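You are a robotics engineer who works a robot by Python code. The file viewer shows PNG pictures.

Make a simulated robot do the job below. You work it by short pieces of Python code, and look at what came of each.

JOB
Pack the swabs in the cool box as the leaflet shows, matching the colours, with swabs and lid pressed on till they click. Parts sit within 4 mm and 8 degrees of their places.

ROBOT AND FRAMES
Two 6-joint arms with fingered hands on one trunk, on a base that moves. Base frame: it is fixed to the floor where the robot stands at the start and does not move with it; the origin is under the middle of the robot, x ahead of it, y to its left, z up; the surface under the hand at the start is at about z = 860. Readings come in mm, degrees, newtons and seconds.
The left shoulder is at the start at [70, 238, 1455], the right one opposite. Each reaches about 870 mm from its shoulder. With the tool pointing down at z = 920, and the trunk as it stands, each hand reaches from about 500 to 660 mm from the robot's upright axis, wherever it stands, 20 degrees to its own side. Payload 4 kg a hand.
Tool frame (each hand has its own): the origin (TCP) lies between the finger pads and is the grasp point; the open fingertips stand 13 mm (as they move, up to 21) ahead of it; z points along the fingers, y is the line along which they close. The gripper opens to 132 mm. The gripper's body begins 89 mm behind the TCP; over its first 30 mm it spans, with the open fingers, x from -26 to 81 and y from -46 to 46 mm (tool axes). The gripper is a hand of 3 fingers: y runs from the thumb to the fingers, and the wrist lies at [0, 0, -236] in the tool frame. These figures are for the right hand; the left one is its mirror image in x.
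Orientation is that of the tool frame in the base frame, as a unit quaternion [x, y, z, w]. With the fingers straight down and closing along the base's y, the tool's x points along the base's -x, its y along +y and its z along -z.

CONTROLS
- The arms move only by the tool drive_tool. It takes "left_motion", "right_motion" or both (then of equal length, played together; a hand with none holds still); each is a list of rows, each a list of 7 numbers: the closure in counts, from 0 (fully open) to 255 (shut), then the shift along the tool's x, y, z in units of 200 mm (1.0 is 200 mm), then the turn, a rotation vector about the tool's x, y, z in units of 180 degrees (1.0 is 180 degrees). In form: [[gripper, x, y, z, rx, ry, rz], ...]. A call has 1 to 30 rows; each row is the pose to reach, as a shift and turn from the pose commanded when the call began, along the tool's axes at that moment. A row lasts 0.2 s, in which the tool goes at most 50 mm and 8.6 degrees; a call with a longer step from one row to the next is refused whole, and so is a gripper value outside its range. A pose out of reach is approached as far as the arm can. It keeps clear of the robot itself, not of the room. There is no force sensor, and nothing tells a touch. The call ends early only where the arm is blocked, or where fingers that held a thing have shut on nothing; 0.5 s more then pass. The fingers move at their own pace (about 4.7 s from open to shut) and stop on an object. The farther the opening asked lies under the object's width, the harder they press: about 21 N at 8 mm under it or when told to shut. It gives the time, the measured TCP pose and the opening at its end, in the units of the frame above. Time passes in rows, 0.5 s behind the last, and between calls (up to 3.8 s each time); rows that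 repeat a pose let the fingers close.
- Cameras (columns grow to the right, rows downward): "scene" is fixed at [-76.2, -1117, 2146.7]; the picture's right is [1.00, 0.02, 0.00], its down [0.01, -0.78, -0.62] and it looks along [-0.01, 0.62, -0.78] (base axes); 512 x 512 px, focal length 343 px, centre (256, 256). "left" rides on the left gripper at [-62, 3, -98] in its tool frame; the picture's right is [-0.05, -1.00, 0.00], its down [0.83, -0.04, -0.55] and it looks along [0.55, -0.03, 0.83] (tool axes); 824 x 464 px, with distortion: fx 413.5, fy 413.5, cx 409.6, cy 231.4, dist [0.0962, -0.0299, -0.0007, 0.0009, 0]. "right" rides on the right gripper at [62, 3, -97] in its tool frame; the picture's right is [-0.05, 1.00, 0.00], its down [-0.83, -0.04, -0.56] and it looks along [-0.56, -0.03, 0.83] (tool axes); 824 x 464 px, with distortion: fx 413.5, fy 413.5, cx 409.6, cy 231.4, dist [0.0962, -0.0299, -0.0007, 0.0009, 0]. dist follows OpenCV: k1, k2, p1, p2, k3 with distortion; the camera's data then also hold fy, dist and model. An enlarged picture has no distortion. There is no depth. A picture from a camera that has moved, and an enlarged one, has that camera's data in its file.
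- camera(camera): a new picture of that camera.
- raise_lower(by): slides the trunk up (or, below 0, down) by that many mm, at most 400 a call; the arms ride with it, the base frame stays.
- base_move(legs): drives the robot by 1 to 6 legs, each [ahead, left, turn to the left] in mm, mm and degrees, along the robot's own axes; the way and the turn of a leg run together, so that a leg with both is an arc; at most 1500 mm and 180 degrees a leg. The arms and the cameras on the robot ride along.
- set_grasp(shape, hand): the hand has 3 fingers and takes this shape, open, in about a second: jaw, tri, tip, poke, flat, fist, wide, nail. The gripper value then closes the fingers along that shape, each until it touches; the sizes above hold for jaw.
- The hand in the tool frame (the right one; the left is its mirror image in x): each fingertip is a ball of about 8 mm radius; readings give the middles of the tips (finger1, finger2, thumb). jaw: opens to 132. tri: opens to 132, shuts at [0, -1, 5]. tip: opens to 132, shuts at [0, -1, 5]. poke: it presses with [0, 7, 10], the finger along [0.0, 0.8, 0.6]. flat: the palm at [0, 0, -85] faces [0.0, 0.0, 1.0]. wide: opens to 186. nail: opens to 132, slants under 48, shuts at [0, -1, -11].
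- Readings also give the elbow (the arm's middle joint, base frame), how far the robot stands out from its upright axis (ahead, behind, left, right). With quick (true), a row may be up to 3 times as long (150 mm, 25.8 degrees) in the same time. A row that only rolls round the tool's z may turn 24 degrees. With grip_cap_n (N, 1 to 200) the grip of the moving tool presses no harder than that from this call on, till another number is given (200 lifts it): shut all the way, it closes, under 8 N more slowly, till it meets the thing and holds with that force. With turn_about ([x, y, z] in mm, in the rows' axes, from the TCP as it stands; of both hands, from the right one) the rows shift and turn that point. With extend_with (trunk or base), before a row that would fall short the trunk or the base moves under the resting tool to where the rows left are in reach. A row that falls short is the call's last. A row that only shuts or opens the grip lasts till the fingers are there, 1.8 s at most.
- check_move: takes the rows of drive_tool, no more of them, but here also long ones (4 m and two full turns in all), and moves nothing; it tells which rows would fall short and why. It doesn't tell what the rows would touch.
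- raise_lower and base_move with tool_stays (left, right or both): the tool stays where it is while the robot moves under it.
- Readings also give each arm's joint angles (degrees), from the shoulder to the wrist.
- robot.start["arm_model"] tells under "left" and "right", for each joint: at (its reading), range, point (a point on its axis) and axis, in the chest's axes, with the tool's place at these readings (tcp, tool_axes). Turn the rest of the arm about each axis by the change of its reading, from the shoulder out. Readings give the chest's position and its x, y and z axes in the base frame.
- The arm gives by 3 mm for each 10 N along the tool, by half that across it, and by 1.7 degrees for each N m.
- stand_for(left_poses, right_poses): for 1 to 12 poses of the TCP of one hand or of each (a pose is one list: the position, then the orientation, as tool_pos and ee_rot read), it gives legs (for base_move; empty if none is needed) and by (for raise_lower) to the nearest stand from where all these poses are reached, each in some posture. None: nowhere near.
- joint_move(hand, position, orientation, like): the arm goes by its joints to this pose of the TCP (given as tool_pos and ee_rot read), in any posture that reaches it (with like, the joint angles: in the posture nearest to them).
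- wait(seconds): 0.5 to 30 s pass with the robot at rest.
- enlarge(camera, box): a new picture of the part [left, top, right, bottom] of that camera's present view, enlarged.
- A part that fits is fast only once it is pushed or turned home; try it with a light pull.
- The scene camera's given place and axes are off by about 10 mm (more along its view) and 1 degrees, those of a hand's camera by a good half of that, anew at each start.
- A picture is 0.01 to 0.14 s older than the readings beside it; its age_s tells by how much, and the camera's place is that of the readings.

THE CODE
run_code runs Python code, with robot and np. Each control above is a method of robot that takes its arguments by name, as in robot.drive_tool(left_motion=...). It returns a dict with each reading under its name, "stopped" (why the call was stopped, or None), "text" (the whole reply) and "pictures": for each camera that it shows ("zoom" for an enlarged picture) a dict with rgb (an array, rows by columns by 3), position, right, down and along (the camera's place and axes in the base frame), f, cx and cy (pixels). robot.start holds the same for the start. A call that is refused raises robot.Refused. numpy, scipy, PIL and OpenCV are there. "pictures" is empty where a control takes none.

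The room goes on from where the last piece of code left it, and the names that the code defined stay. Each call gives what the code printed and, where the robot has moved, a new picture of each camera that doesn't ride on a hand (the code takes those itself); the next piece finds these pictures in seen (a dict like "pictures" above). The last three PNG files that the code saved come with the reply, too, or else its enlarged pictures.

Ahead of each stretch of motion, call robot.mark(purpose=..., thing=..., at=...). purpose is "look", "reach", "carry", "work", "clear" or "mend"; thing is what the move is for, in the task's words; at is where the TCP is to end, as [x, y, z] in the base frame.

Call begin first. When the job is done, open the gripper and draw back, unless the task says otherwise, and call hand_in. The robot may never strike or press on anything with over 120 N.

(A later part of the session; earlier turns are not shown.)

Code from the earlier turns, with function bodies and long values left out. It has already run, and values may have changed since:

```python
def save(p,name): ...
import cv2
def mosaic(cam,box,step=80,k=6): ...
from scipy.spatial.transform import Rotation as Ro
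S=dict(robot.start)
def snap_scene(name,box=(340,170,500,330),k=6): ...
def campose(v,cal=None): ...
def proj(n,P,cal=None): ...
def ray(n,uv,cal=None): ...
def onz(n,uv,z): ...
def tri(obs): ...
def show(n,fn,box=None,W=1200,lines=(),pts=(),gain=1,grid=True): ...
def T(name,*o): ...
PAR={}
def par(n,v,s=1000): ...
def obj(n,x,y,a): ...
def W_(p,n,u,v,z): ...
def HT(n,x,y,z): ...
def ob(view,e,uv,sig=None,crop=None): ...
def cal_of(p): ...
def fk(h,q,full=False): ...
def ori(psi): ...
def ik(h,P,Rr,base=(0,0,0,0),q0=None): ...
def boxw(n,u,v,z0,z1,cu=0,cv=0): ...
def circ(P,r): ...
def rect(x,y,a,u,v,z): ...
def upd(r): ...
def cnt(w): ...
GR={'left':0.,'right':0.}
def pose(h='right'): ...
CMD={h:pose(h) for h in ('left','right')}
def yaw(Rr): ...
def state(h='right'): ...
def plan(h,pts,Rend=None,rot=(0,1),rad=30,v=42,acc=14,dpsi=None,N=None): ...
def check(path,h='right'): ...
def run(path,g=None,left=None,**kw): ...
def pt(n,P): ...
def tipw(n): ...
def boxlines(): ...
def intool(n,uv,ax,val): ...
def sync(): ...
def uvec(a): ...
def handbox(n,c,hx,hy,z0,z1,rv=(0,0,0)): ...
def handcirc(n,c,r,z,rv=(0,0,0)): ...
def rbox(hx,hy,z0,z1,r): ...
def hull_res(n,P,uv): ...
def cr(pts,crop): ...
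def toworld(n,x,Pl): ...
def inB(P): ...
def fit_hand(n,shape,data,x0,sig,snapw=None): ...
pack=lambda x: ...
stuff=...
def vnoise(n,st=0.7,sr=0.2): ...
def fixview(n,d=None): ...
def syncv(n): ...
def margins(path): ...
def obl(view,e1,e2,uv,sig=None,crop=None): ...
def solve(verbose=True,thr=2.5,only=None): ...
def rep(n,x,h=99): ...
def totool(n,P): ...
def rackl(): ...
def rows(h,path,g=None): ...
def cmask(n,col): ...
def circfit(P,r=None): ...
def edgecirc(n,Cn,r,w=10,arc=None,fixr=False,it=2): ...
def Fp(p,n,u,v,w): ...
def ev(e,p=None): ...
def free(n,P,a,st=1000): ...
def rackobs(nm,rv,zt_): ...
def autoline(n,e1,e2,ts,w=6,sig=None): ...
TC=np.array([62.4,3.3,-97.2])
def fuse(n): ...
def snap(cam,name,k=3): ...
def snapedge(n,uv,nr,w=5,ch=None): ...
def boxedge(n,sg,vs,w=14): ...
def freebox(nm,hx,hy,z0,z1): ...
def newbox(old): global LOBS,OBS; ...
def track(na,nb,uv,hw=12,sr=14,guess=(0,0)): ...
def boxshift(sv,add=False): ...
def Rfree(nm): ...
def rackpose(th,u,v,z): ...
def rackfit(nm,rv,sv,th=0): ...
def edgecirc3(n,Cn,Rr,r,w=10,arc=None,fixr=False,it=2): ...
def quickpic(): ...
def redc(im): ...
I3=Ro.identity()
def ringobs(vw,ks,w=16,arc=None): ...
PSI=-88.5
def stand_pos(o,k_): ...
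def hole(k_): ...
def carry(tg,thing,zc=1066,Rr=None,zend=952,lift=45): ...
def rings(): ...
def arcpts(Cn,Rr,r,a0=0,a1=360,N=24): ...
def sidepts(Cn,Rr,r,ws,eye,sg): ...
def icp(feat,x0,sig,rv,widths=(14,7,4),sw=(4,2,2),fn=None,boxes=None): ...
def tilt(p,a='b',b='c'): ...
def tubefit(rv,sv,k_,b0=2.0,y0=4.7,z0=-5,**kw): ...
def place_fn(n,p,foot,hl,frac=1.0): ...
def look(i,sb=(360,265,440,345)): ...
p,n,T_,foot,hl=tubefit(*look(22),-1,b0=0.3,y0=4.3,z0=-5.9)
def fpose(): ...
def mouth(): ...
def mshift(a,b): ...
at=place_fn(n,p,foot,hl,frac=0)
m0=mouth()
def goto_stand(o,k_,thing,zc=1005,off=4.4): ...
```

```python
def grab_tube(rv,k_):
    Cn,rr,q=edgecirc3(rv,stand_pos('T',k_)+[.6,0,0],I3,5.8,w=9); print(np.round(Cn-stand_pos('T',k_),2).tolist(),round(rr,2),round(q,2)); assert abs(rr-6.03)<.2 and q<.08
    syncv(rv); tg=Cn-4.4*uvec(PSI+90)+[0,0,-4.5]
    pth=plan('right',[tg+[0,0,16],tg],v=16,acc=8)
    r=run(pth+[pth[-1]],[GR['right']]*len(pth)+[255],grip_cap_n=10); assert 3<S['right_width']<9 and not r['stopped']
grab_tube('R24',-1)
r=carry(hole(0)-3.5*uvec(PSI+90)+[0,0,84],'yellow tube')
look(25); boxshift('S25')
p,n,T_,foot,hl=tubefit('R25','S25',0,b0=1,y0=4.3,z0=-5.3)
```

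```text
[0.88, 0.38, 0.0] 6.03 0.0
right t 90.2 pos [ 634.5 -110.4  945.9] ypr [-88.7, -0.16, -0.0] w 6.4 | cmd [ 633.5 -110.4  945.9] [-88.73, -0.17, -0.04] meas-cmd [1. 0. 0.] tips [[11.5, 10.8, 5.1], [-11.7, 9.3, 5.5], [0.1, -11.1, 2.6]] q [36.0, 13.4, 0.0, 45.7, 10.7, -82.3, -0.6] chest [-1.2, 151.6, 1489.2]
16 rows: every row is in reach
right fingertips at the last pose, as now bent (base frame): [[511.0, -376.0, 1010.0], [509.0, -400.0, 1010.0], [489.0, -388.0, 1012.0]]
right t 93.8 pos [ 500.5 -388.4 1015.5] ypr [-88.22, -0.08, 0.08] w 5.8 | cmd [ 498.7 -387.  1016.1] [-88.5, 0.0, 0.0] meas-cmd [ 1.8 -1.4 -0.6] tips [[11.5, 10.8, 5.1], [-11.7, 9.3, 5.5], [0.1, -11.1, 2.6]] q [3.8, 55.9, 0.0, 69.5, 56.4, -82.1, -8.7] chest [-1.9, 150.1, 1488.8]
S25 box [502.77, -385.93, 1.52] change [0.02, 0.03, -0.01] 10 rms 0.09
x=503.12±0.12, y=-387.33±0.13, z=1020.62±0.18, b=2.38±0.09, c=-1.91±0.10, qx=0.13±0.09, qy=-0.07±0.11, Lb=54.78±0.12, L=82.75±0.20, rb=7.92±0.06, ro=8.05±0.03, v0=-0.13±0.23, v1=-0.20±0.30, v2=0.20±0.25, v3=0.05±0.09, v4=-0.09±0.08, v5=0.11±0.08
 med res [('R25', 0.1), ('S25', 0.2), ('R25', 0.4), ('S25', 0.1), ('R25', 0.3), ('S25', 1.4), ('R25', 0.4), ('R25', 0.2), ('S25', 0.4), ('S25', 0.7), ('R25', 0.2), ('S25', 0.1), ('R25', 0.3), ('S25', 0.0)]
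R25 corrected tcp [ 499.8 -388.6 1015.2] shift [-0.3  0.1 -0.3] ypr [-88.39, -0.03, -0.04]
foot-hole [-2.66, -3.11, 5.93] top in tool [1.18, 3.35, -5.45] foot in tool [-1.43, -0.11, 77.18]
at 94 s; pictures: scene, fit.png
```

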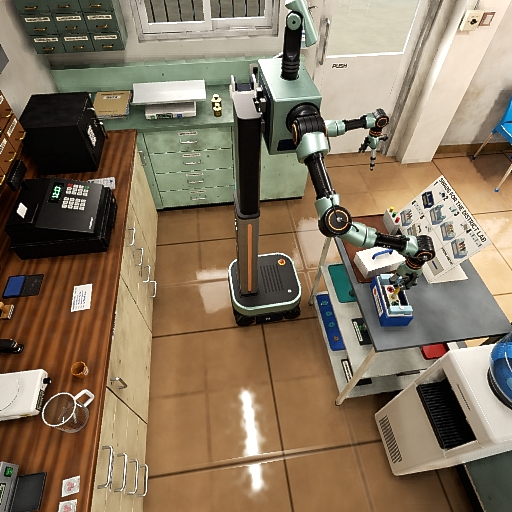

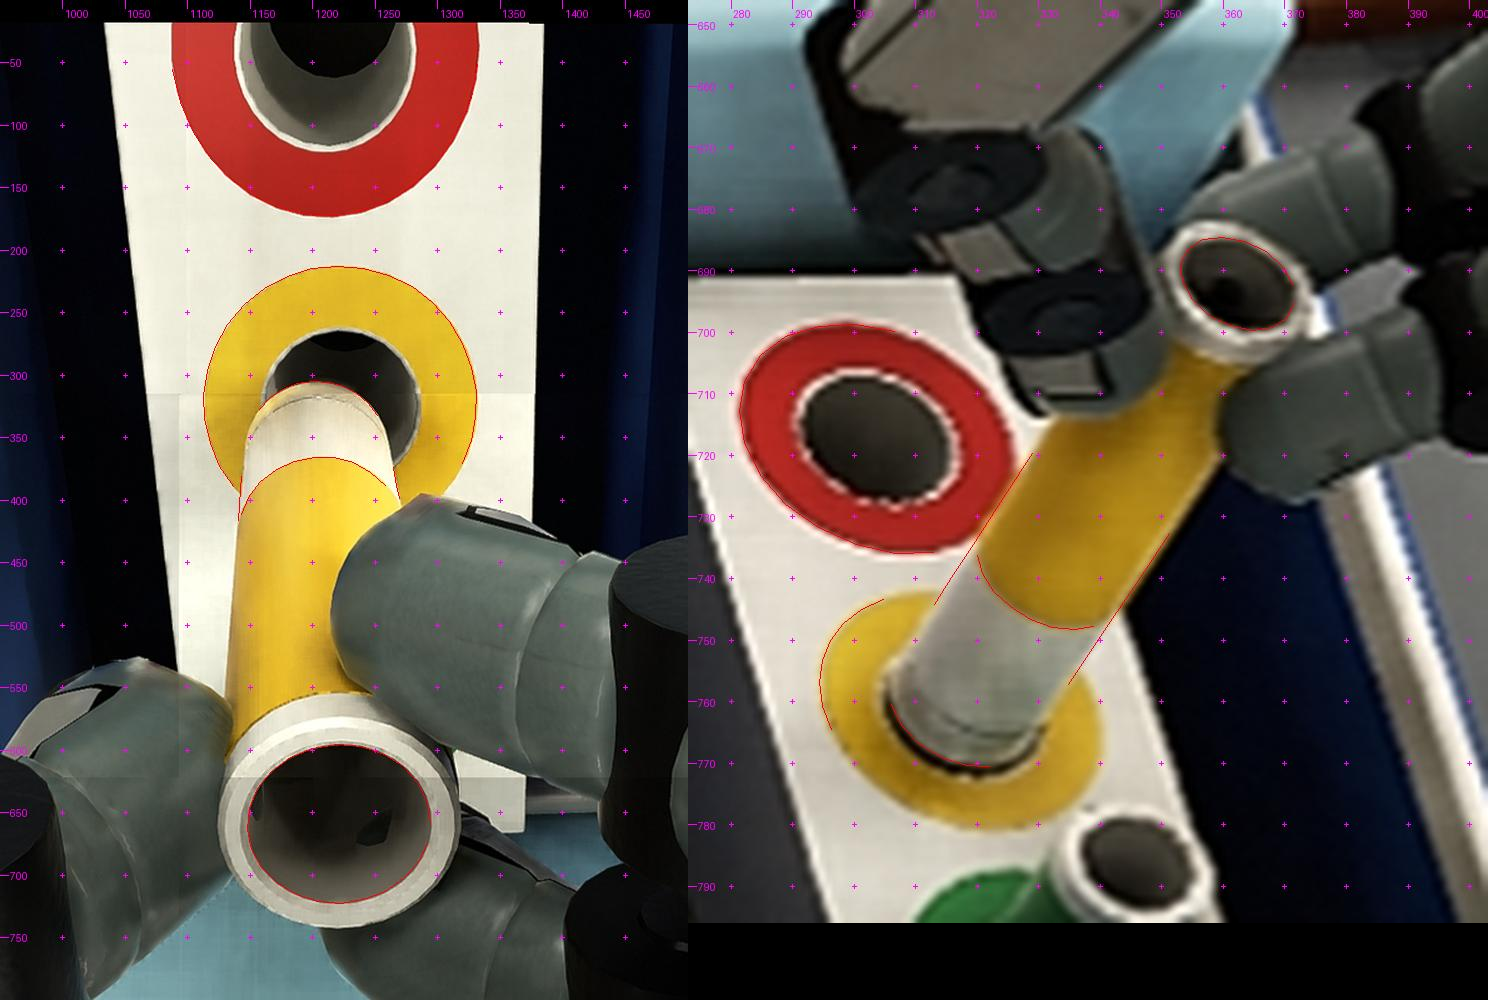

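```python
at=place_fn(n,p,foot,hl); dd=(.5,-.5)
r=run([at(5.8,.5),at(5.2,1,dd),at(3.5,1,dd),at(2,1,dd)])
def tubefit2(i,k_,pp,nn,TT):
    t=totool(nn,TT); return tubefit(*look(i),k_,b0=0.1,y0=t[1],z0=t[2])
p,n,T_,foot,hl=tubefit2(26,0,p,n,T_)
```

```text
right t 94.8 pos [ 499.8 -389.3 1010.8] ypr [-88.34, 1.83, 2.54] w 6.2 | cmd [ 499.8 -388.6 1011.2] [-88.39, 1.81, 2.4] meas-cmd [ 0.  -0.7 -0.4] tips [[11.5, 10.8, 5.1], [-11.7, 9.3, 5.5], [0.1, -11.1, 2.6]] q [1.1, 57.5, 0.0, 69.9, 60.9, -78.0, -9.3] chest [-1.7, 150.1, 1488.8]
x=502.44±0.12, y=-387.46±0.13, z=1017.65±0.18, b=-0.35±0.09, c=0.69±0.10, qx=0.26±0.09, qy=-0.06±0.11, Lb=54.78±0.12, L=82.64±0.20, rb=7.93±0.06, ro=8.05±0.03, v0=-0.10±0.23, v1=0.52±0.30, v2=-0.45±0.25, v3=0.02±0.09, v4=-0.16±0.08, v5=0.00±0.08
 med res [('R26', 0.0), ('S26', 0.2), ('R26', 0.2), ('S26', 0.2), ('R26', 0.2), ('S26', 0.2), ('R26', 0.5), ('R26', 0.3), ('S26', 0.5), ('S26', 1.2), ('R26', 0.3), ('S26', 0.0), ('R26', 0.2), ('S26', 0.0)]
R26 corrected tcp [ 499.5 -388.5 1011.8] shift [-0.4 -0.1  0.6] ypr [-88.3, 1.79, 2.36]
foot-hole [0.46, 0.49, 2.96] top in tool [1.1, 3.19, -5.72] foot in tool [-0.51, 0.32, 76.85]
at 95 s; pictures: scene, fit.png
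```

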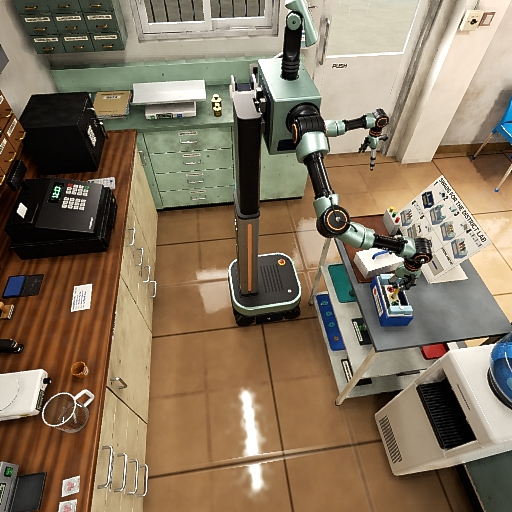

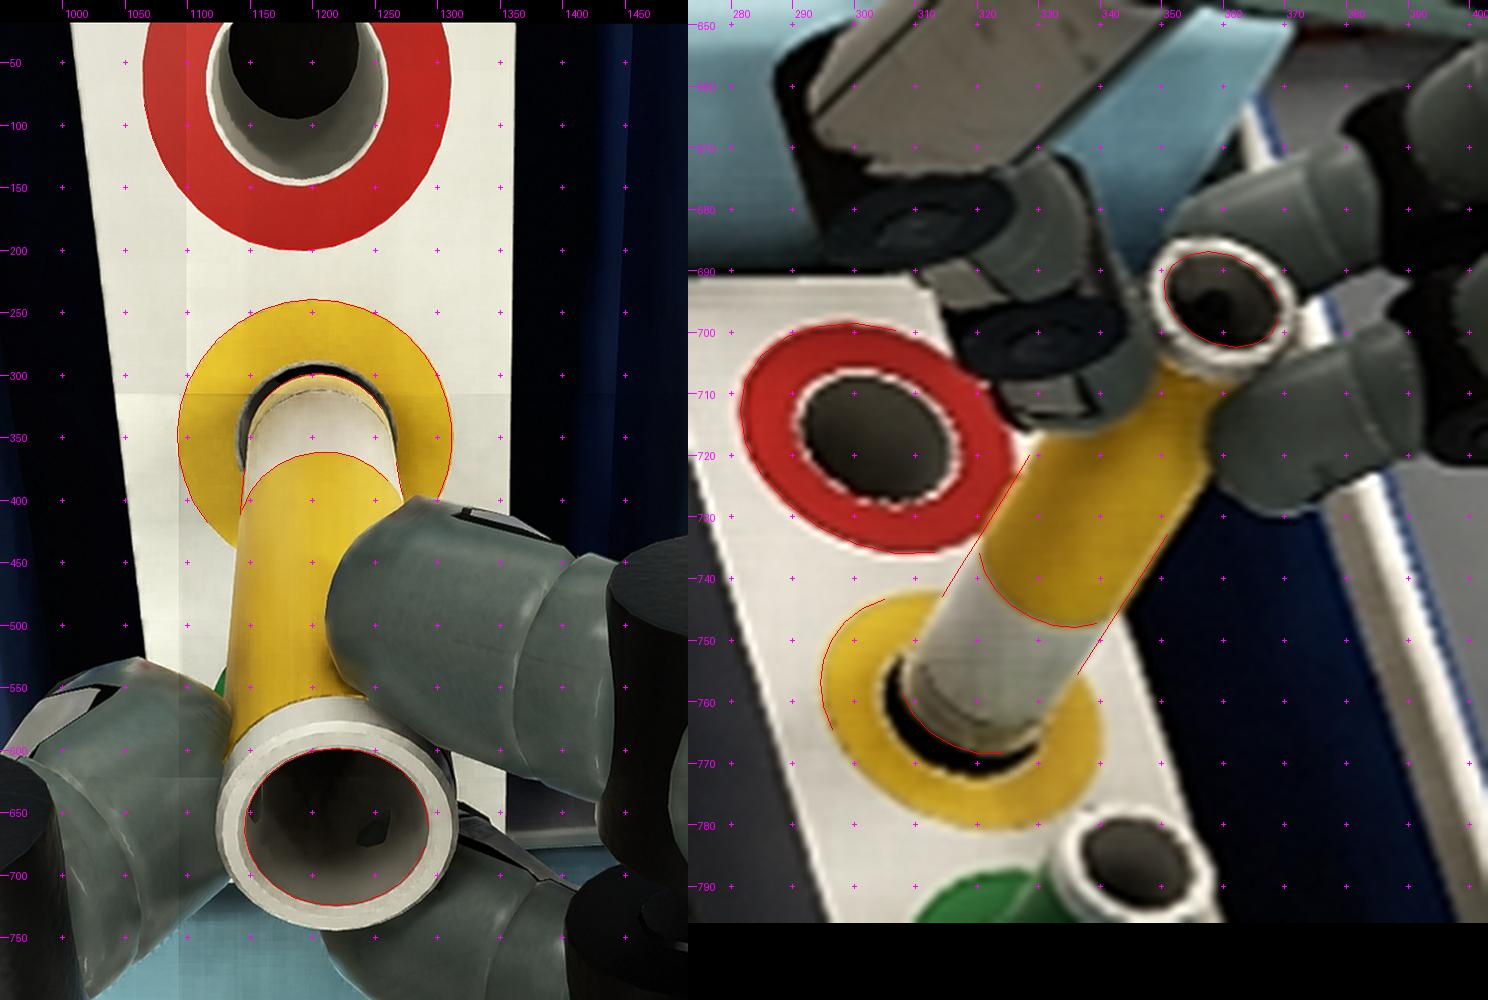

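```python
at=place_fn(n,p,foot,hl,frac=0); m0=mouth(); lean=(T_-foot)[:2]
r=run([at(2.2),at(0.3),at(-2),at(-5)])
e=fpose()-CMD['right'][0]; ms=mshift(m0,mouth()); print(e,ms)
if e[2]<1.5 and np.abs(ms[0]).max()<.4:
    r=run(plan('right',[at(-56.3,1,-.6*lean)[0]],v=18,acc=8)); print(fpose()-CMD['right'][0],mshift(m0,mouth()))
snap('right','R27',k=2);show('R27','b.png',box=(550,0,1100,750),W=600)
```

```text
right t 96.0 pos [ 500.1 -389.9 1003.9] ypr [-88.34, 1.83, 2.54] w 6.2 | cmd [ 499.1 -389.  1003.8] [-88.3, 1.79, 2.36] meas-cmd [ 1.  -0.9  0.1] tips [[11.5, 10.8, 5.1], [-11.7, 9.3, 5.5], [0.1, -11.1, 2.6]] q [1.8, 56.3, 0.0, 68.4, 59.8, -77.6, -10.3] chest [-1.8, 150.0, 1488.8]
[ 0.8  0.  -0.1] (array([0., 0.]), 0.97)
right t 97.6 pos [ 500.8 -385.3  954.2] ypr [-88.17, 1.82, 2.7] w 6.3 | cmd [ 499.4 -388.4  952.5] [-88.3, 1.79, 2.36] meas-cmd [1.4 3.1 1.7] tips [[11.5, 10.8, 5.1], [-11.7, 9.3, 5.5], [0.1, -11.1, 2.6]] q [6.6, 49.2, 0.0, 58.8, 53.2, -74.1, -16.2] chest [-3.7, 152.3, 1489.6]
[0.8 2.2 1.3] (array([0.1, 0.2]), 0.95)
at 98 s; pictures: scene, b.png
```

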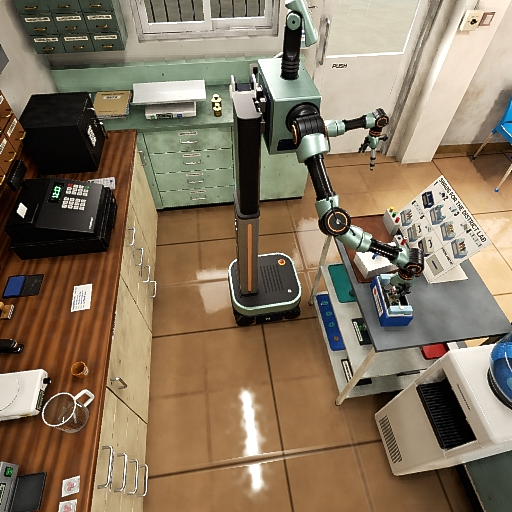

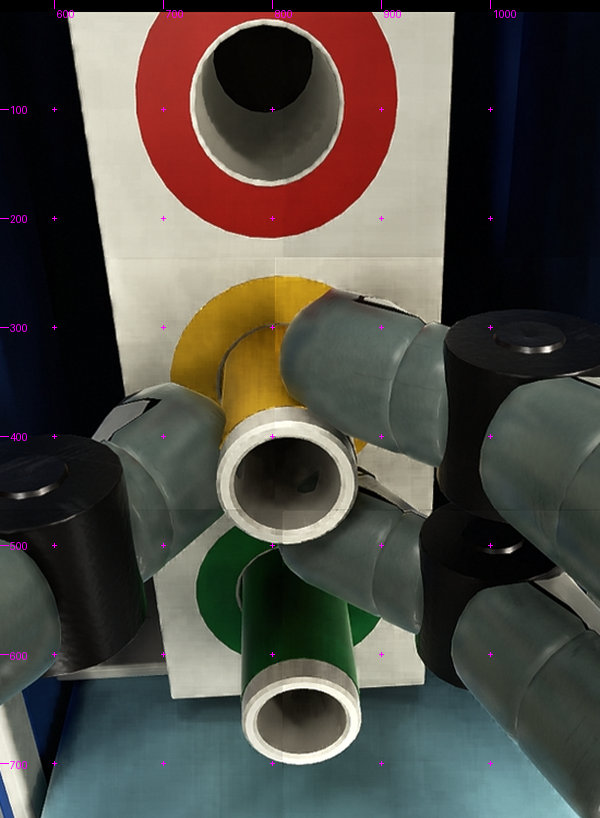

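```python
robot.mark(purpose='clear',thing='yellow tube',at=[499,-387,1010])
r=run([CMD['right']],cnt(24))
CMD['right']=(fpose(),CMD['right'][1])
r=goto_stand('T',0,'red tube')
look(28); boxshift('S28')
for k_,arc in ((1,None),(0,(90,250))): print(edgecirc3('S28',hole(k_),I3,15.42,w=4,arc=arc,fixr=True)[0]-hole(k_))
grab_tube('R28',0)
Rr=Ro.from_euler('y',-2.3,degrees=True)*Ro.from_euler('x',0.8,degrees=True)*ori(PSI)
r=carry(hole(1)+[-.5,.5,6]-Rr.apply([-.6,.3,77]),'red tube',Rr=Rr)
look(29); boxshift('S29')
p,n,T_,foot,hl=tubefit('R29','S29',1,b0=0,y0=3.8,z0=-5.5)
```

```text
right t 98.7 pos [ 500.  -387.4  951.5] ypr [-88.26, 1.83, 2.54] w 24.3 | cmd [ 499.4 -388.4  952.5] [-88.3, 1.79, 2.36] meas-cmd [ 0.6  1.  -1. ] tips [[12.0, 19.9, 5.2], [-11.7, 19.5, 4.7], [1.0, -21.3, 2.8]] q [6.7, 49.0, 0.0, 58.5, 53.0, -74.1, -16.3] chest [-1.6, 149.8, 1489.1]
13 rows: every row is in reach
right fingertips at the last pose, as now bent (base frame): [[647.0, -63.0, 970.0], [647.0, -87.0, 970.0], [606.0, -76.0, 971.0]]
right t 102.5 pos [624.6 -76.6 974.5] ypr [-88.22, 0.08, 0.24] w 24.8 | cmd [627.5 -75.2 974.4] [-88.5, 0.0, 0.0] meas-cmd [-2.9 -1.4  0.1] tips [[12.0, 19.9, 5.2], [-11.7, 19.5, 4.7], [1.0, -21.3, 2.8]] q [32.4, 10.9, 0.0, 57.8, 9.2, -90.3, 2.6] chest [-1.8, 152.1, 1489.9]
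S28 box [502.76, -385.9, 1.54] change [0.02, 0.07, 0.02] 10 rms 0.06
[-0.  0.  0.]
[ 0.1 -0.1  0. ]
[0.41, 0.77, 0.0] 6.02 0.01
right t 105.3 pos [629.6 -75.2 945.3] ypr [-88.22, 0.08, 0.24] w 7.2 | cmd [627.9 -74.4 945.9] [-88.25, 0.09, 0.19] meas-cmd [ 1.7 -0.8 -0.6] tips [[12.2, 9.8, 4.9], [-11.7, 12.2, 4.6], [0.4, -12.4, 3.4]] q [34.8, 10.0, 0.0, 48.5, 8.3, -83.5, 1.7] chest [-1.7, 152.1, 1489.9]
16 rows: every row is in reach
right fingertips at the last pose, as now bent (base frame): [[509.0, -337.0, 1010.0], [512.0, -361.0, 1010.0], [487.0, -350.0, 1010.0]]
right t 109.2 pos [ 500.4 -348.3 1016.1] ypr [-88.68, 0.95, 2.28] w 7.2 | cmd [ 497.5 -350.9 1015. ] [-88.47, 0.74, 2.32] meas-cmd [2.9 2.6 1.1] tips [[12.5, 8.3, 5.2], [-12.0, 12.2, 5.0], [-0.7, -11.8, 3.4]] q [-1.1, 56.4, 0.0, 78.4, 58.0, -80.2, -1.2] chest [-1.4, 150.3, 1489.9]
S29 box [502.76, -385.93, 1.52] change [0.02, 0.04, -0.0] 10 rms 0.08
x=501.64±0.12, y=-350.46±0.14, z=1021.73±0.19, b=-0.82±0.09, c=0.41±0.10, qx=0.14±0.10, qy=-0.05±0.12, Lb=54.82±0.12, L=82.71±0.20, rb=7.94±0.06, ro=8.06±0.03, v0=-0.79±0.24, v1=0.41±0.32, v2=0.69±0.25, v3=-0.05±0.09, v4=-0.17±0.08, v5=0.01±0.10
 med res [('R29', 0.1), ('S29', 0.2), ('R29', 0.0), ('S29', 0.0), ('R29', 0.1), ('S29', 0.0), ('R29', 0.3), ('R29', 0.2), ('S29', 0.7), ('S29', 0.6), ('R29', 0.2), ('S29', 0.0), ('R29', 2.4), ('S29', 0.1)]
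R29 corrected tcp [ 498.9 -349.8 1016. ] shift [-1.1 -0.8 -0.3] ypr [-88.74, 0.89, 2.04]
foot-hole [1.26, 1.08, 6.97] top in tool [-0.63, 2.91, -5.66] foot in tool [-1.35, 1.16, 77.03]
at 109 s; pictures: scene, fit.png
```

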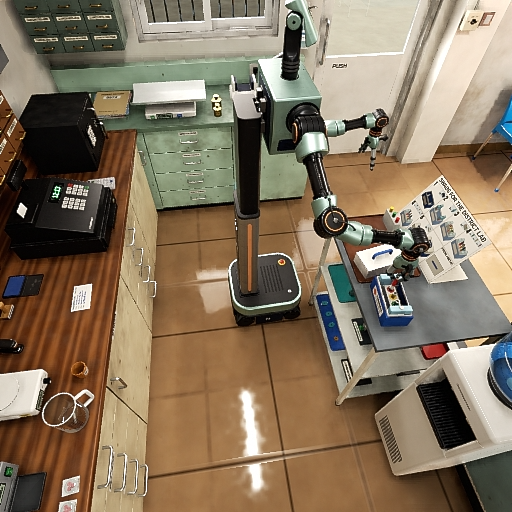

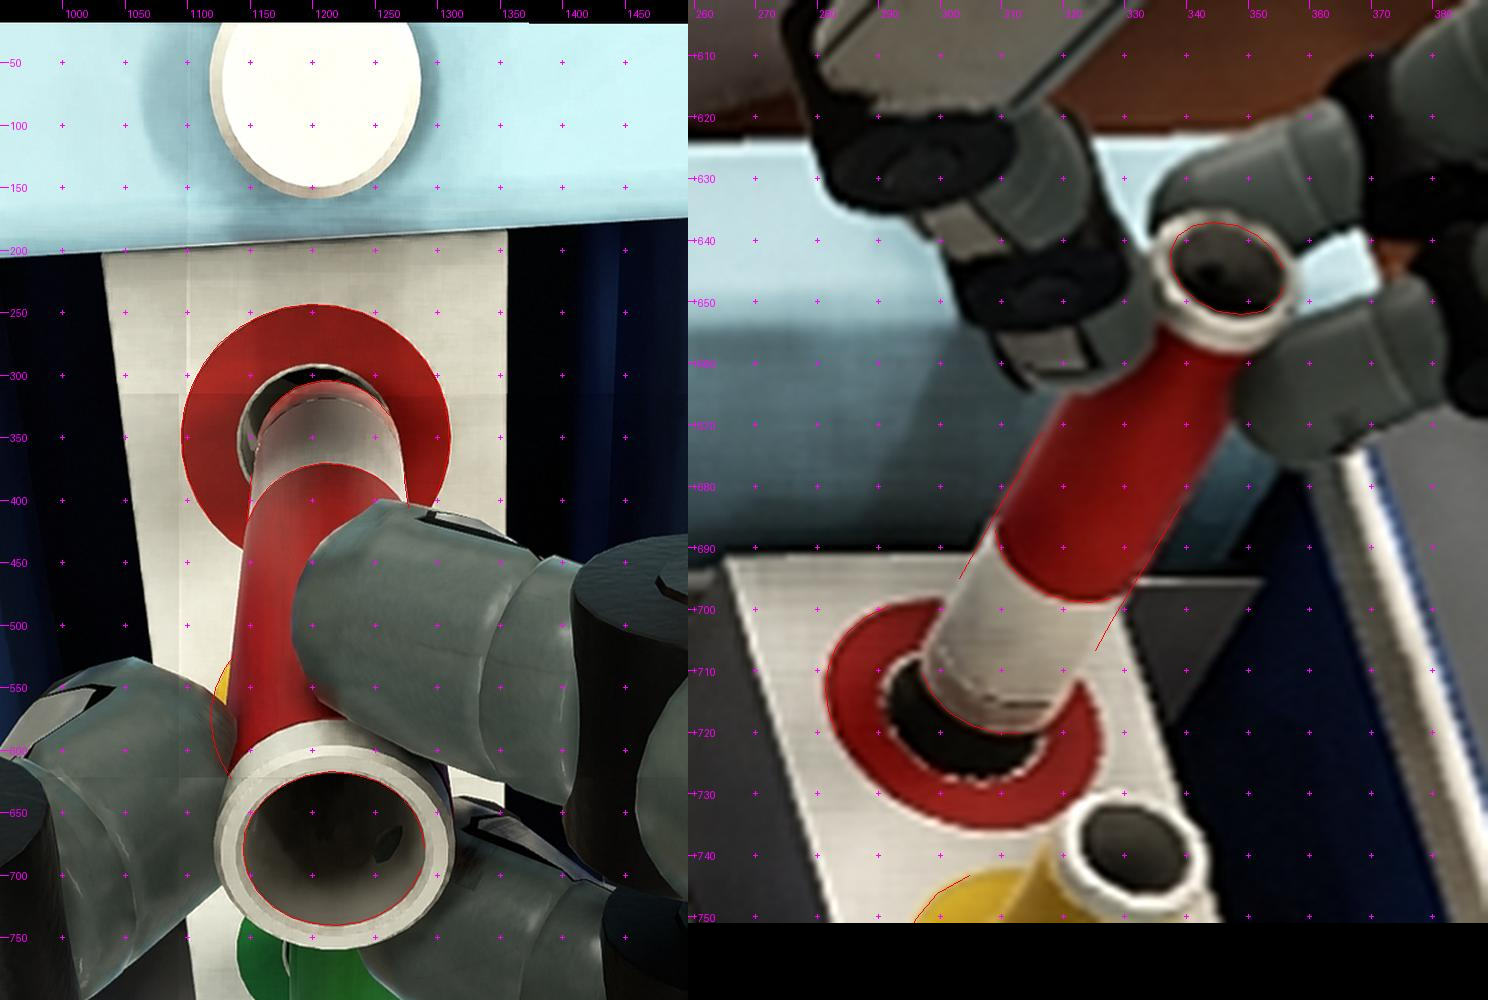

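```python
at=place_fn(n,p,foot,hl,frac=0)
r=run([at(5.5),at(3),at(1.8)])
t=totool(n,T_); p,n,T_,foot,hl=tubefit(*look(30),1,b0=-.8,y0=t[1],z0=t[2])
if np.linalg.norm((foot-hl)[:2])<0.85:
    at=place_fn(n,p,foot,hl,frac=0); m0=mouth(); lean=(T_-foot)[:2]
    r=run([at(1.0),at(-1.5),at(-5)])
    e=fpose()-CMD['right'][0]; ms=mshift(m0,mouth()); print(e,ms)
    if e[2]<1.5 and np.abs(ms[0]).max()<.4:
        r=run(plan('right',[at(-56.3,1,-.6*lean)[0]],v=18,acc=8)); print(fpose()-CMD['right'][0],mshift(m0,mouth()))
    snap('right','R31',k=2);show('R31','b.png',box=(550,0,1100,920),W=600)
```

```text
right t 110.3 pos [ 498.8 -349.4 1009.6] ypr [-88.52, 0.95, 2.12] w 7.1 | cmd [ 497.6 -350.9 1010.8] [-88.74, 0.89, 2.04] meas-cmd [ 1.2  1.5 -1.2] tips [[12.1, 9.8, 4.8], [-12.0, 12.2, 5.0], [-0.9, -11.0, 2.2]] q [-1.2, 55.9, 0.0, 77.7, 57.6, -79.7, -1.7] chest [-1.5, 150.2, 1489.9]
x=500.54±0.12, y=-351.18±0.14, z=1015.78±0.19, b=0.27±0.09, c=-0.62±0.10, qx=0.13±0.10, qy=-0.02±0.12, Lb=54.82±0.12, L=82.85±0.20, rb=7.94±0.06, ro=8.05±0.03, v0=-0.65±0.24, v1=0.67±0.31, v2=0.59±0.25, v3=-0.07±0.09, v4=-0.15±0.09, v5=-0.08±0.10
 med res [('R30', 0.0), ('S30', 0.2), ('R30', 0.3), ('S30', 0.2), ('R30', 0.2), ('S30', 0.5), ('R30', 0.4), ('R30', 0.3), ('S30', 0.4), ('S30', 1.2), ('R30', 0.2), ('S30', 0.0), ('R30', 2.7), ('S30', 0.1)]
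R30 corrected tcp [ 497.5 -350.8 1009.9] shift [-1.  -1.  -0.1] ypr [-88.58, 0.84, 1.95]
foot-hole [-1.39, -1.15, 0.87] top in tool [-0.38, 3.26, -5.73] foot in tool [-2.48, 0.02, 77.03]
at 110 s; pictures: scene, fit.png
```

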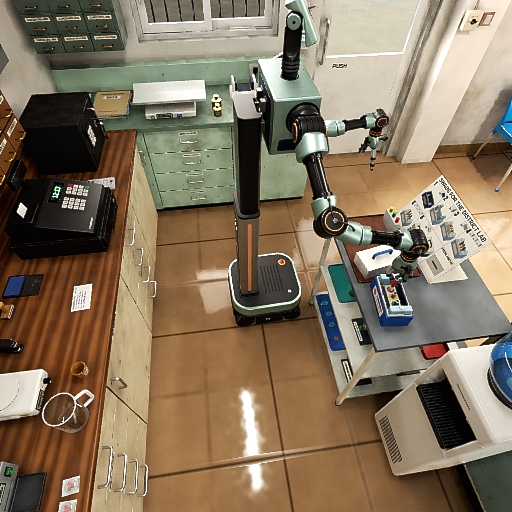

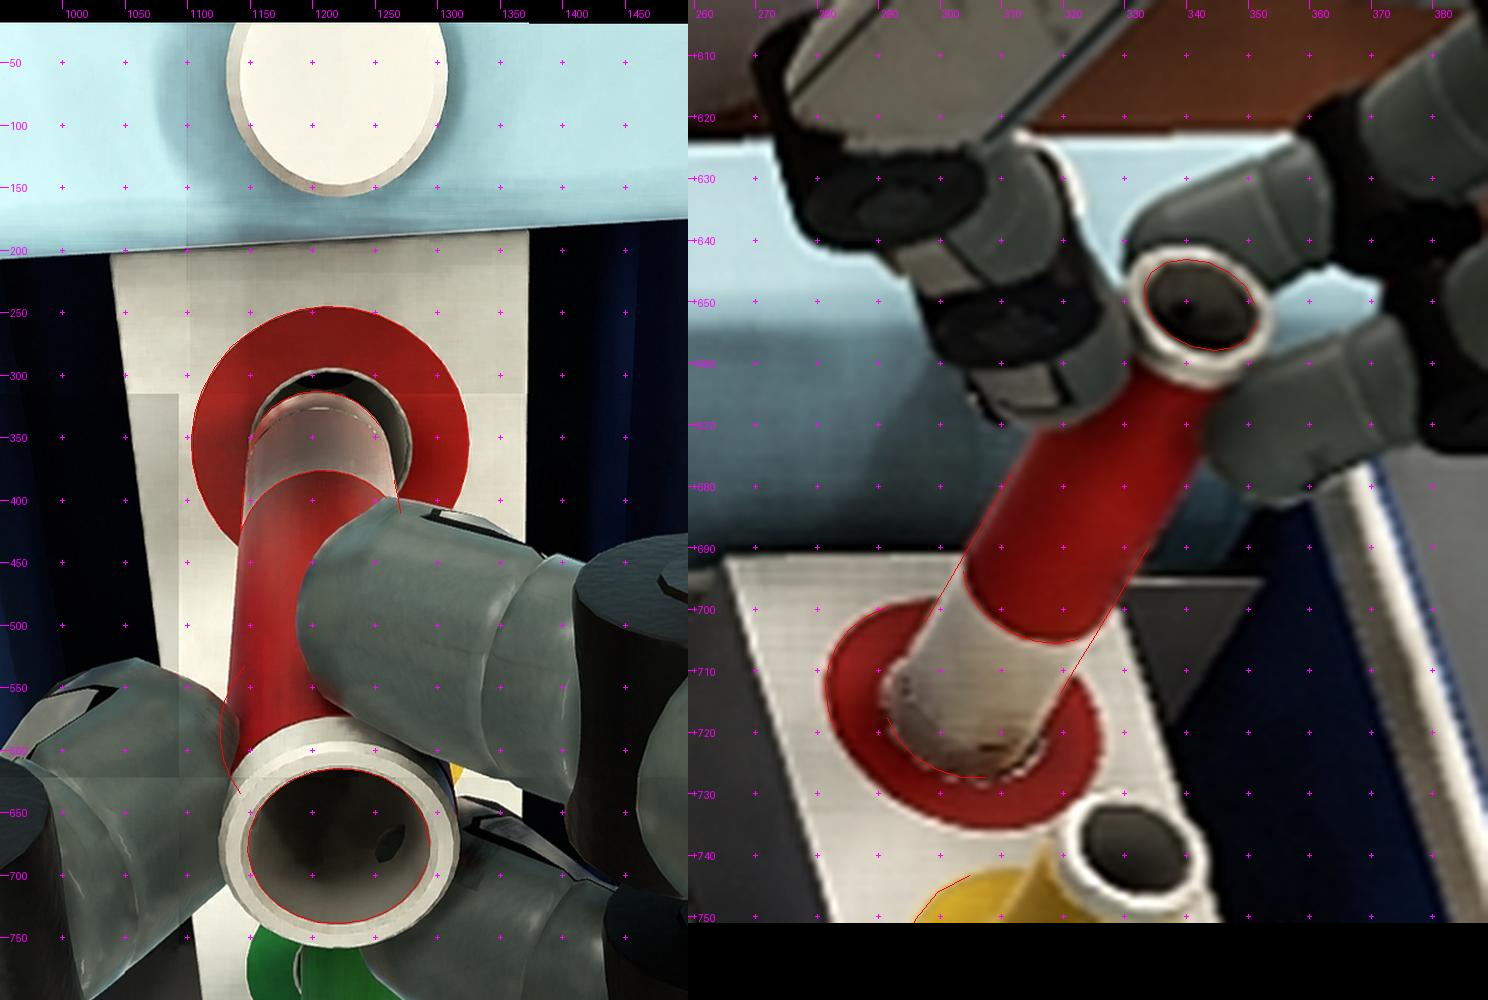

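```python
at=place_fn(n,p,foot,hl,frac=0); m0=mouth(); lean=(T_-foot)[:2]
r=run([at(0.9,.9),at(0,1),at(-1.2,1),at(-4,1)])
e=fpose()-CMD['right'][0]; ms=mshift(m0,mouth()); print(e,ms)
snap('right','R31');show('R31','b.png',box=(950,0,1500,800),W=600)
```

```text
right t 111.4 pos [ 499.3 -348.4 1005.3] ypr [-88.52, 0.95, 2.12] w 7.1 | cmd [ 498.9 -349.6 1005.1] [-88.58, 0.84, 1.95] meas-cmd [0.4 1.2 0.2] tips [[12.1, 9.8, 4.8], [-12.0, 12.2, 5.0], [-0.9, -11.0, 2.2]] q [-0.6, 54.8, 0.0, 77.0, 56.5, -79.8, -2.2] chest [-1.6, 150.2, 1489.9]
[-0.   1.4  0.5] (array([0., 0.]), 0.99)
at 111 s; pictures: scene, b.png
```

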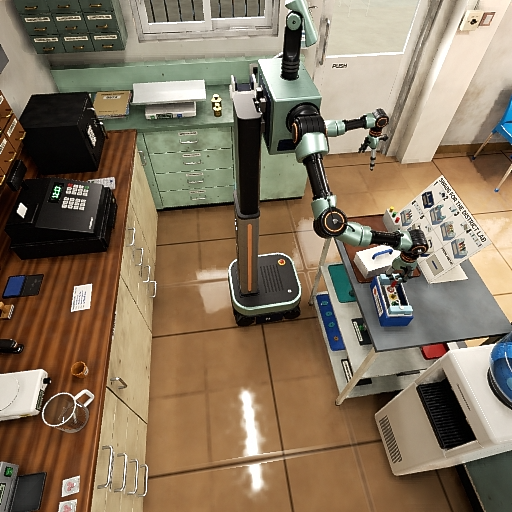

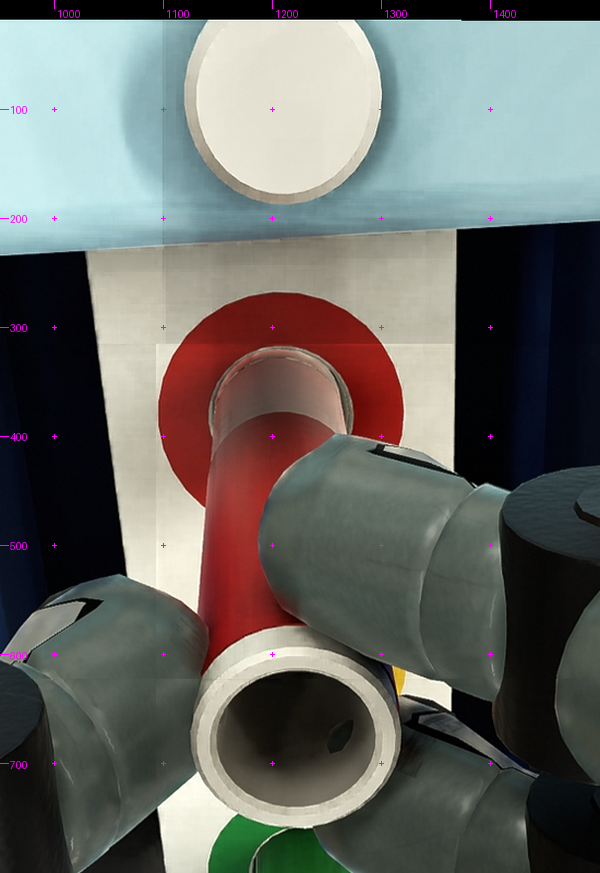

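```python
r=run(plan('right',[at(-56.3,1,(-.2,-1.0))[0]],v=18,acc=8)); print(fpose()-CMD['right'][0],mshift(m0,mouth()))
assert (fpose()-CMD['right'][0])[2]<3
robot.mark(purpose='clear',thing='red tube',at=[499,-351,1015])
r=run([CMD['right']],cnt(24))
CMD['right']=(fpose(),CMD['right'][1])
r=goto_stand('S',0,'green swab',zc=1014,off=3.8)
look(32); boxshift('S32')
show('R32','b.png',W=1648,lines=[stuff()[:3],tipw('R32')]);show('S32','c.png',box=(220,620,480,900),lines=[rings()+[circ(hole(k_)+[0,0,26.7],6) for k_ in (-1,0,1)]])
```

```text
right t 112.9 pos [ 499.3 -351.3  954.7] ypr [-88.44, 0.7, 2.52] w 6.9 | cmd [ 498.7 -350.6  952.8] [-88.58, 0.84, 1.95] meas-cmd [ 0.6 -0.7  1.9] tips [[12.1, 9.8, 4.8], [-12.0, 12.2, 5.0], [-0.9, -11.0, 2.2]] q [2.8, 47.7, 0.0, 68.1, 50.0, -75.6, -8.0] chest [-1.8, 150.7, 1490.0]
[ 0.3 -0.3  1.5] (array([0.1, 0.3]), 0.9)
right t 114.1 pos [ 497.4 -352.   953.1] ypr [-88.53, 0.53, 2.52] w 25.8 | cmd [ 498.7 -350.6  952.8] [-88.58, 0.84, 1.95] meas-cmd [-1.3 -1.4  0.3] tips [[12.2, 19.6, 5.9], [-11.9, 19.7, 5.2], [-0.2, -21.3, 4.7]] q [2.8, 47.7, 0.0, 68.1, 49.9, -75.6, -8.0] chest [-1.6, 150.5, 1489.9]
15 rows: every row is in reach
right fingertips at the last pose, as now bent (base frame): [[629.0, 82.0, 986.0], [630.0, 58.0, 986.0], [589.0, 69.0, 987.0]]
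right t 118.2 pos [610.5  68.9 990.2] ypr [-88.54, -0.09, 0.4] w 24.6 | cmd [607.3  67.9 992. ] [-88.5, 0.0, 0.0] meas-cmd [ 3.2  1.  -1.8] tips [[12.2, 19.6, 5.9], [-11.9, 19.7, 5.2], [-0.2, -21.3, 4.7]] q [33.5, -5.5, 0.0, 59.9, -4.7, -92.9, 11.4] chest [-1.7, 152.7, 1488.6]
S32 box [502.76, -385.91, 1.55] change [0.02, 0.06, 0.02] 10 rms 0.06
at 118 s; pictures: scene, b.png, c.png
```

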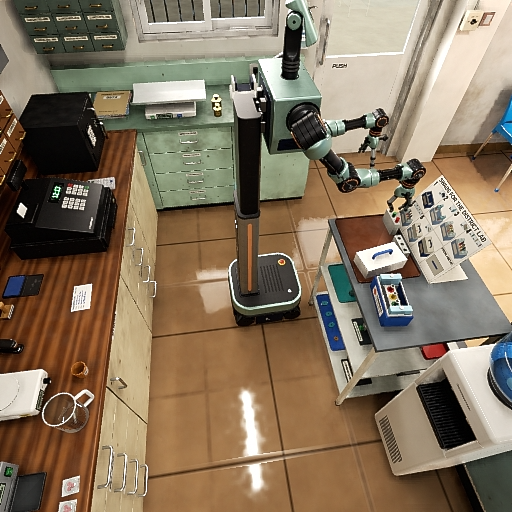

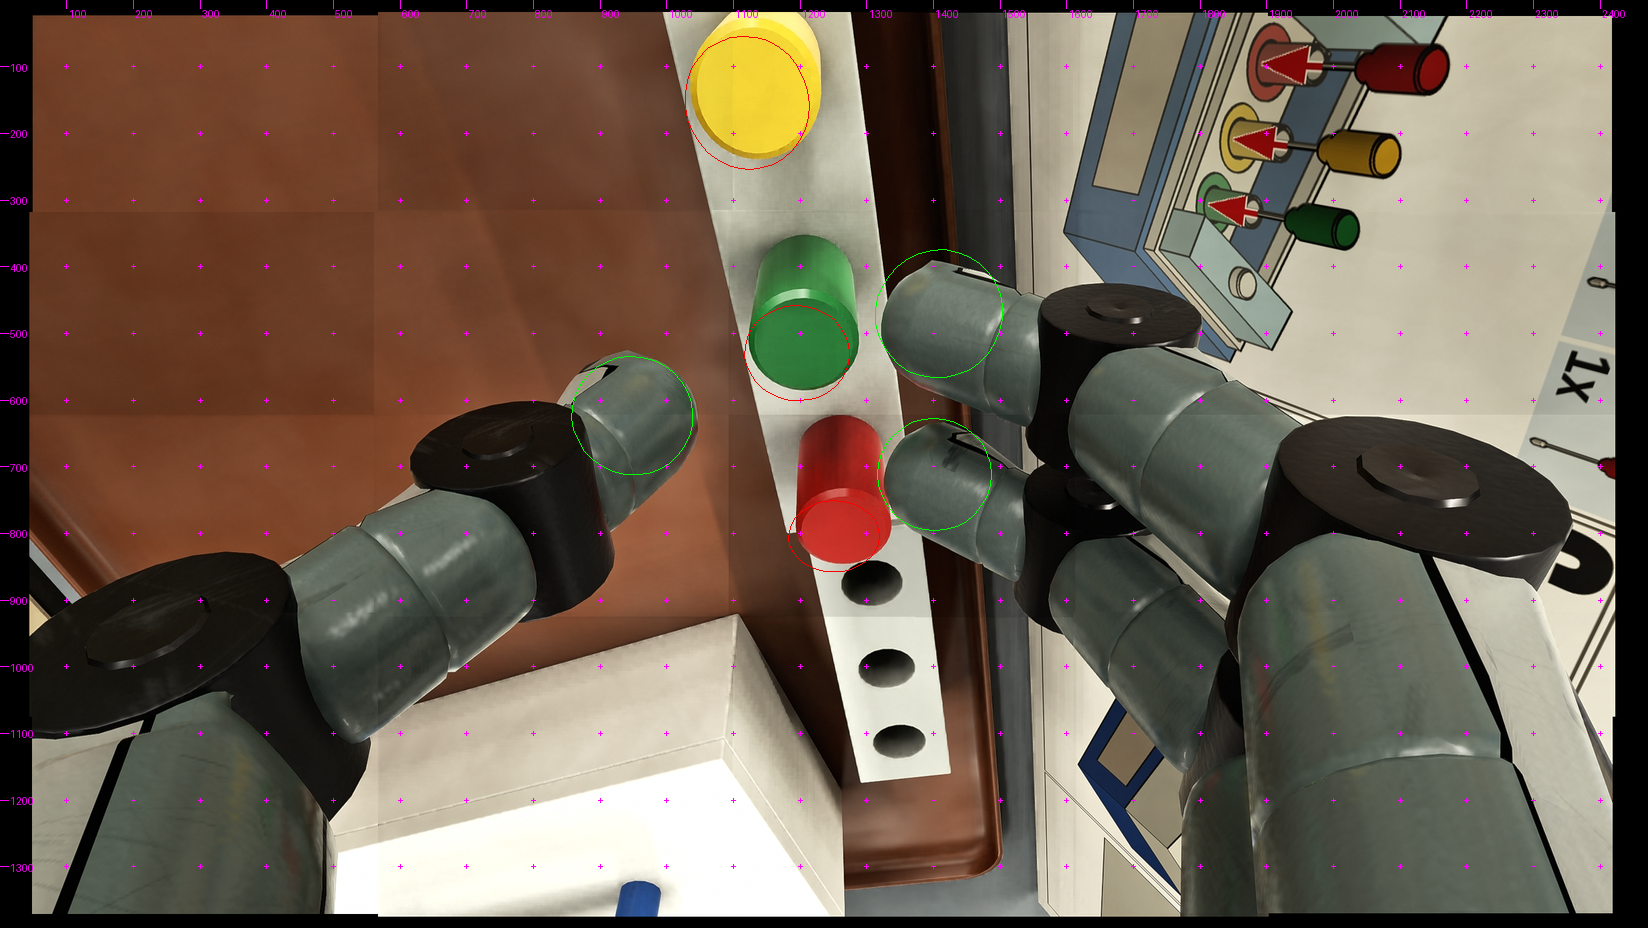

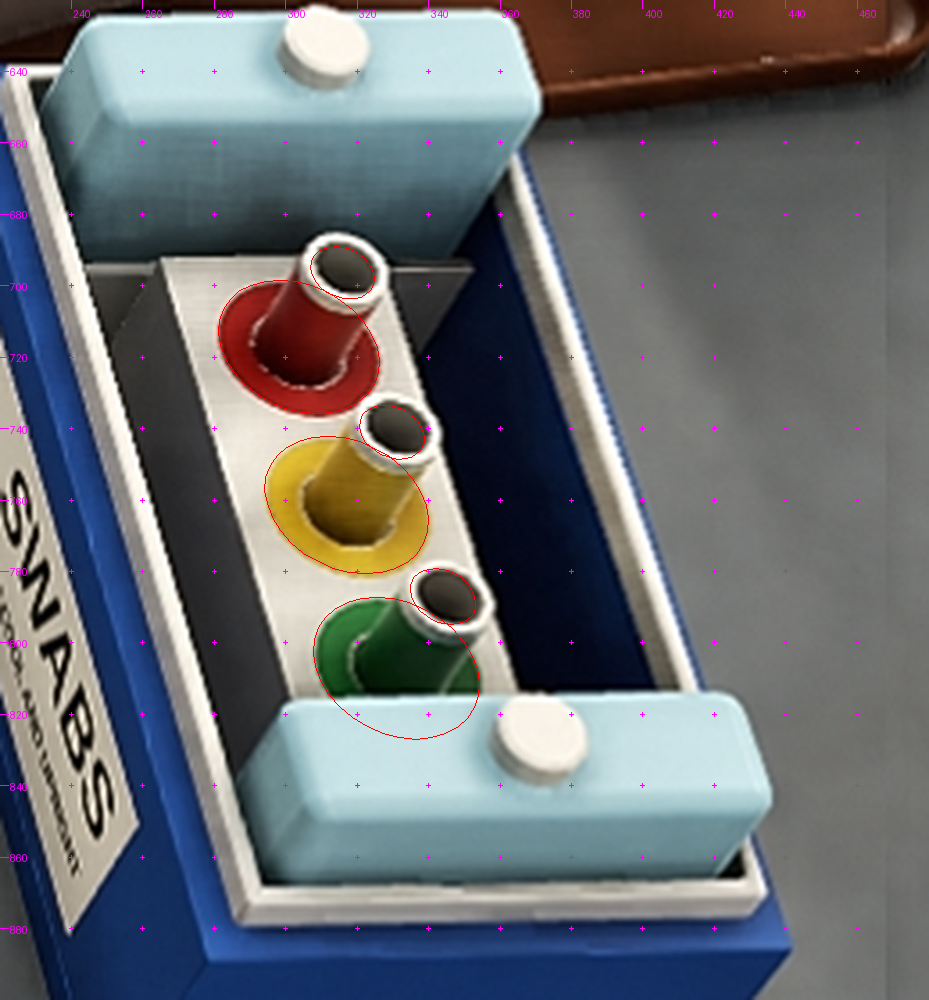

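```python
print(onz('R32',np.array([803.5,347])*1.5,stand_pos('S',0)[2])-stand_pos('S',0))
def capc(rv,k_,g=(0.8,1.0)):
    Cn,rr,q=edgecirc3(rv,stand_pos('S',k_)+[g[0],g[1],-1],I3,8.3,w=14,arc=(175,365),it=3); Cn[2]+=1; print(np.round(Cn-stand_pos('S',k_),2).tolist(),round(rr,2),round(q,2)); assert abs(rr-8.3)<.5 and q<.15
    return Cn
def grab_swab(rv,k_):
    Cn=capc(rv,k_); syncv(rv); tg=Cn-3.8*uvec(PSI+90)+[0,0,-5.5]
    pth=plan('right',[tg+[0,0,17],tg],v=16,acc=8)
    r=run(pth+[pth[-1]],[GR['right']]*len(pth)+[255],grip_cap_n=200); assert 2<S['right_width']<11 and not r['stopped']
def tubetop(k_): return hole(k_)+[0,0,26.7]
grab_swab('R32',0)
snap('right','R33',k=2);show('R33','a.png',box=(500,100,1100,700),W=700)
r=carry(tubetop(-1)-2*uvec(PSI+90)+[0,0,100],'green swab',zc=1082,zend=978,lift=76)
look(34); boxshift('S34')
show('R34','b.png',box=(800,0,1600,800));show('S34','c.png',box=(260,620,480,840))
```

```text
[0.9 1.4 0. ]
[0.95, 1.82, 0.0] 8.41 0.0
right t 121.3 pos [608.4  70.1 964.4] ypr [-88.54, -0.25, 0.4] w 4.6 | cmd [608.2  69.8 962.5] [-88.61, -0.01, 0.41] meas-cmd [0.2 0.3 1.9] tips [[12.1, 2.7, 2.5], [-12.4, 16.0, 5.4], [-0.4, -8.7, 2.6]] q [33.5, -5.6, 0.0, 54.9, -4.8, -88.0, 11.9] chest [-1.7, 152.9, 1488.6]
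20 rows: every row is in reach
right fingertips at the last pose, as now bent (base frame): [[503.0, -410.0, 1058.0], [517.0, -434.0, 1055.0], [491.0, -422.0, 1058.0]]
right t 126.3 pos [ 500.5 -421.3 1061.3] ypr [-88.54, -0.16, -0.0] w 3.5 | cmd [ 501.  -422.9 1058.8] [-88.5, 0.0, 0.0] meas-cmd [-0.5  1.6  2.5] tips [[12.4, 3.2, 4.6], [-11.5, 15.7, 5.5], [-0.4, -8.7, 2.6]] q [3.3, 63.1, 0.0, 68.9, 63.3, -83.5, -10.2] chest [-3.4, 149.4, 1488.8]
S34 box [502.76, -385.93, 1.53] change [0.02, 0.03, 0.0] 10 rms 0.08
at 126 s; pictures: scene, a.png, b.png, c.png
```

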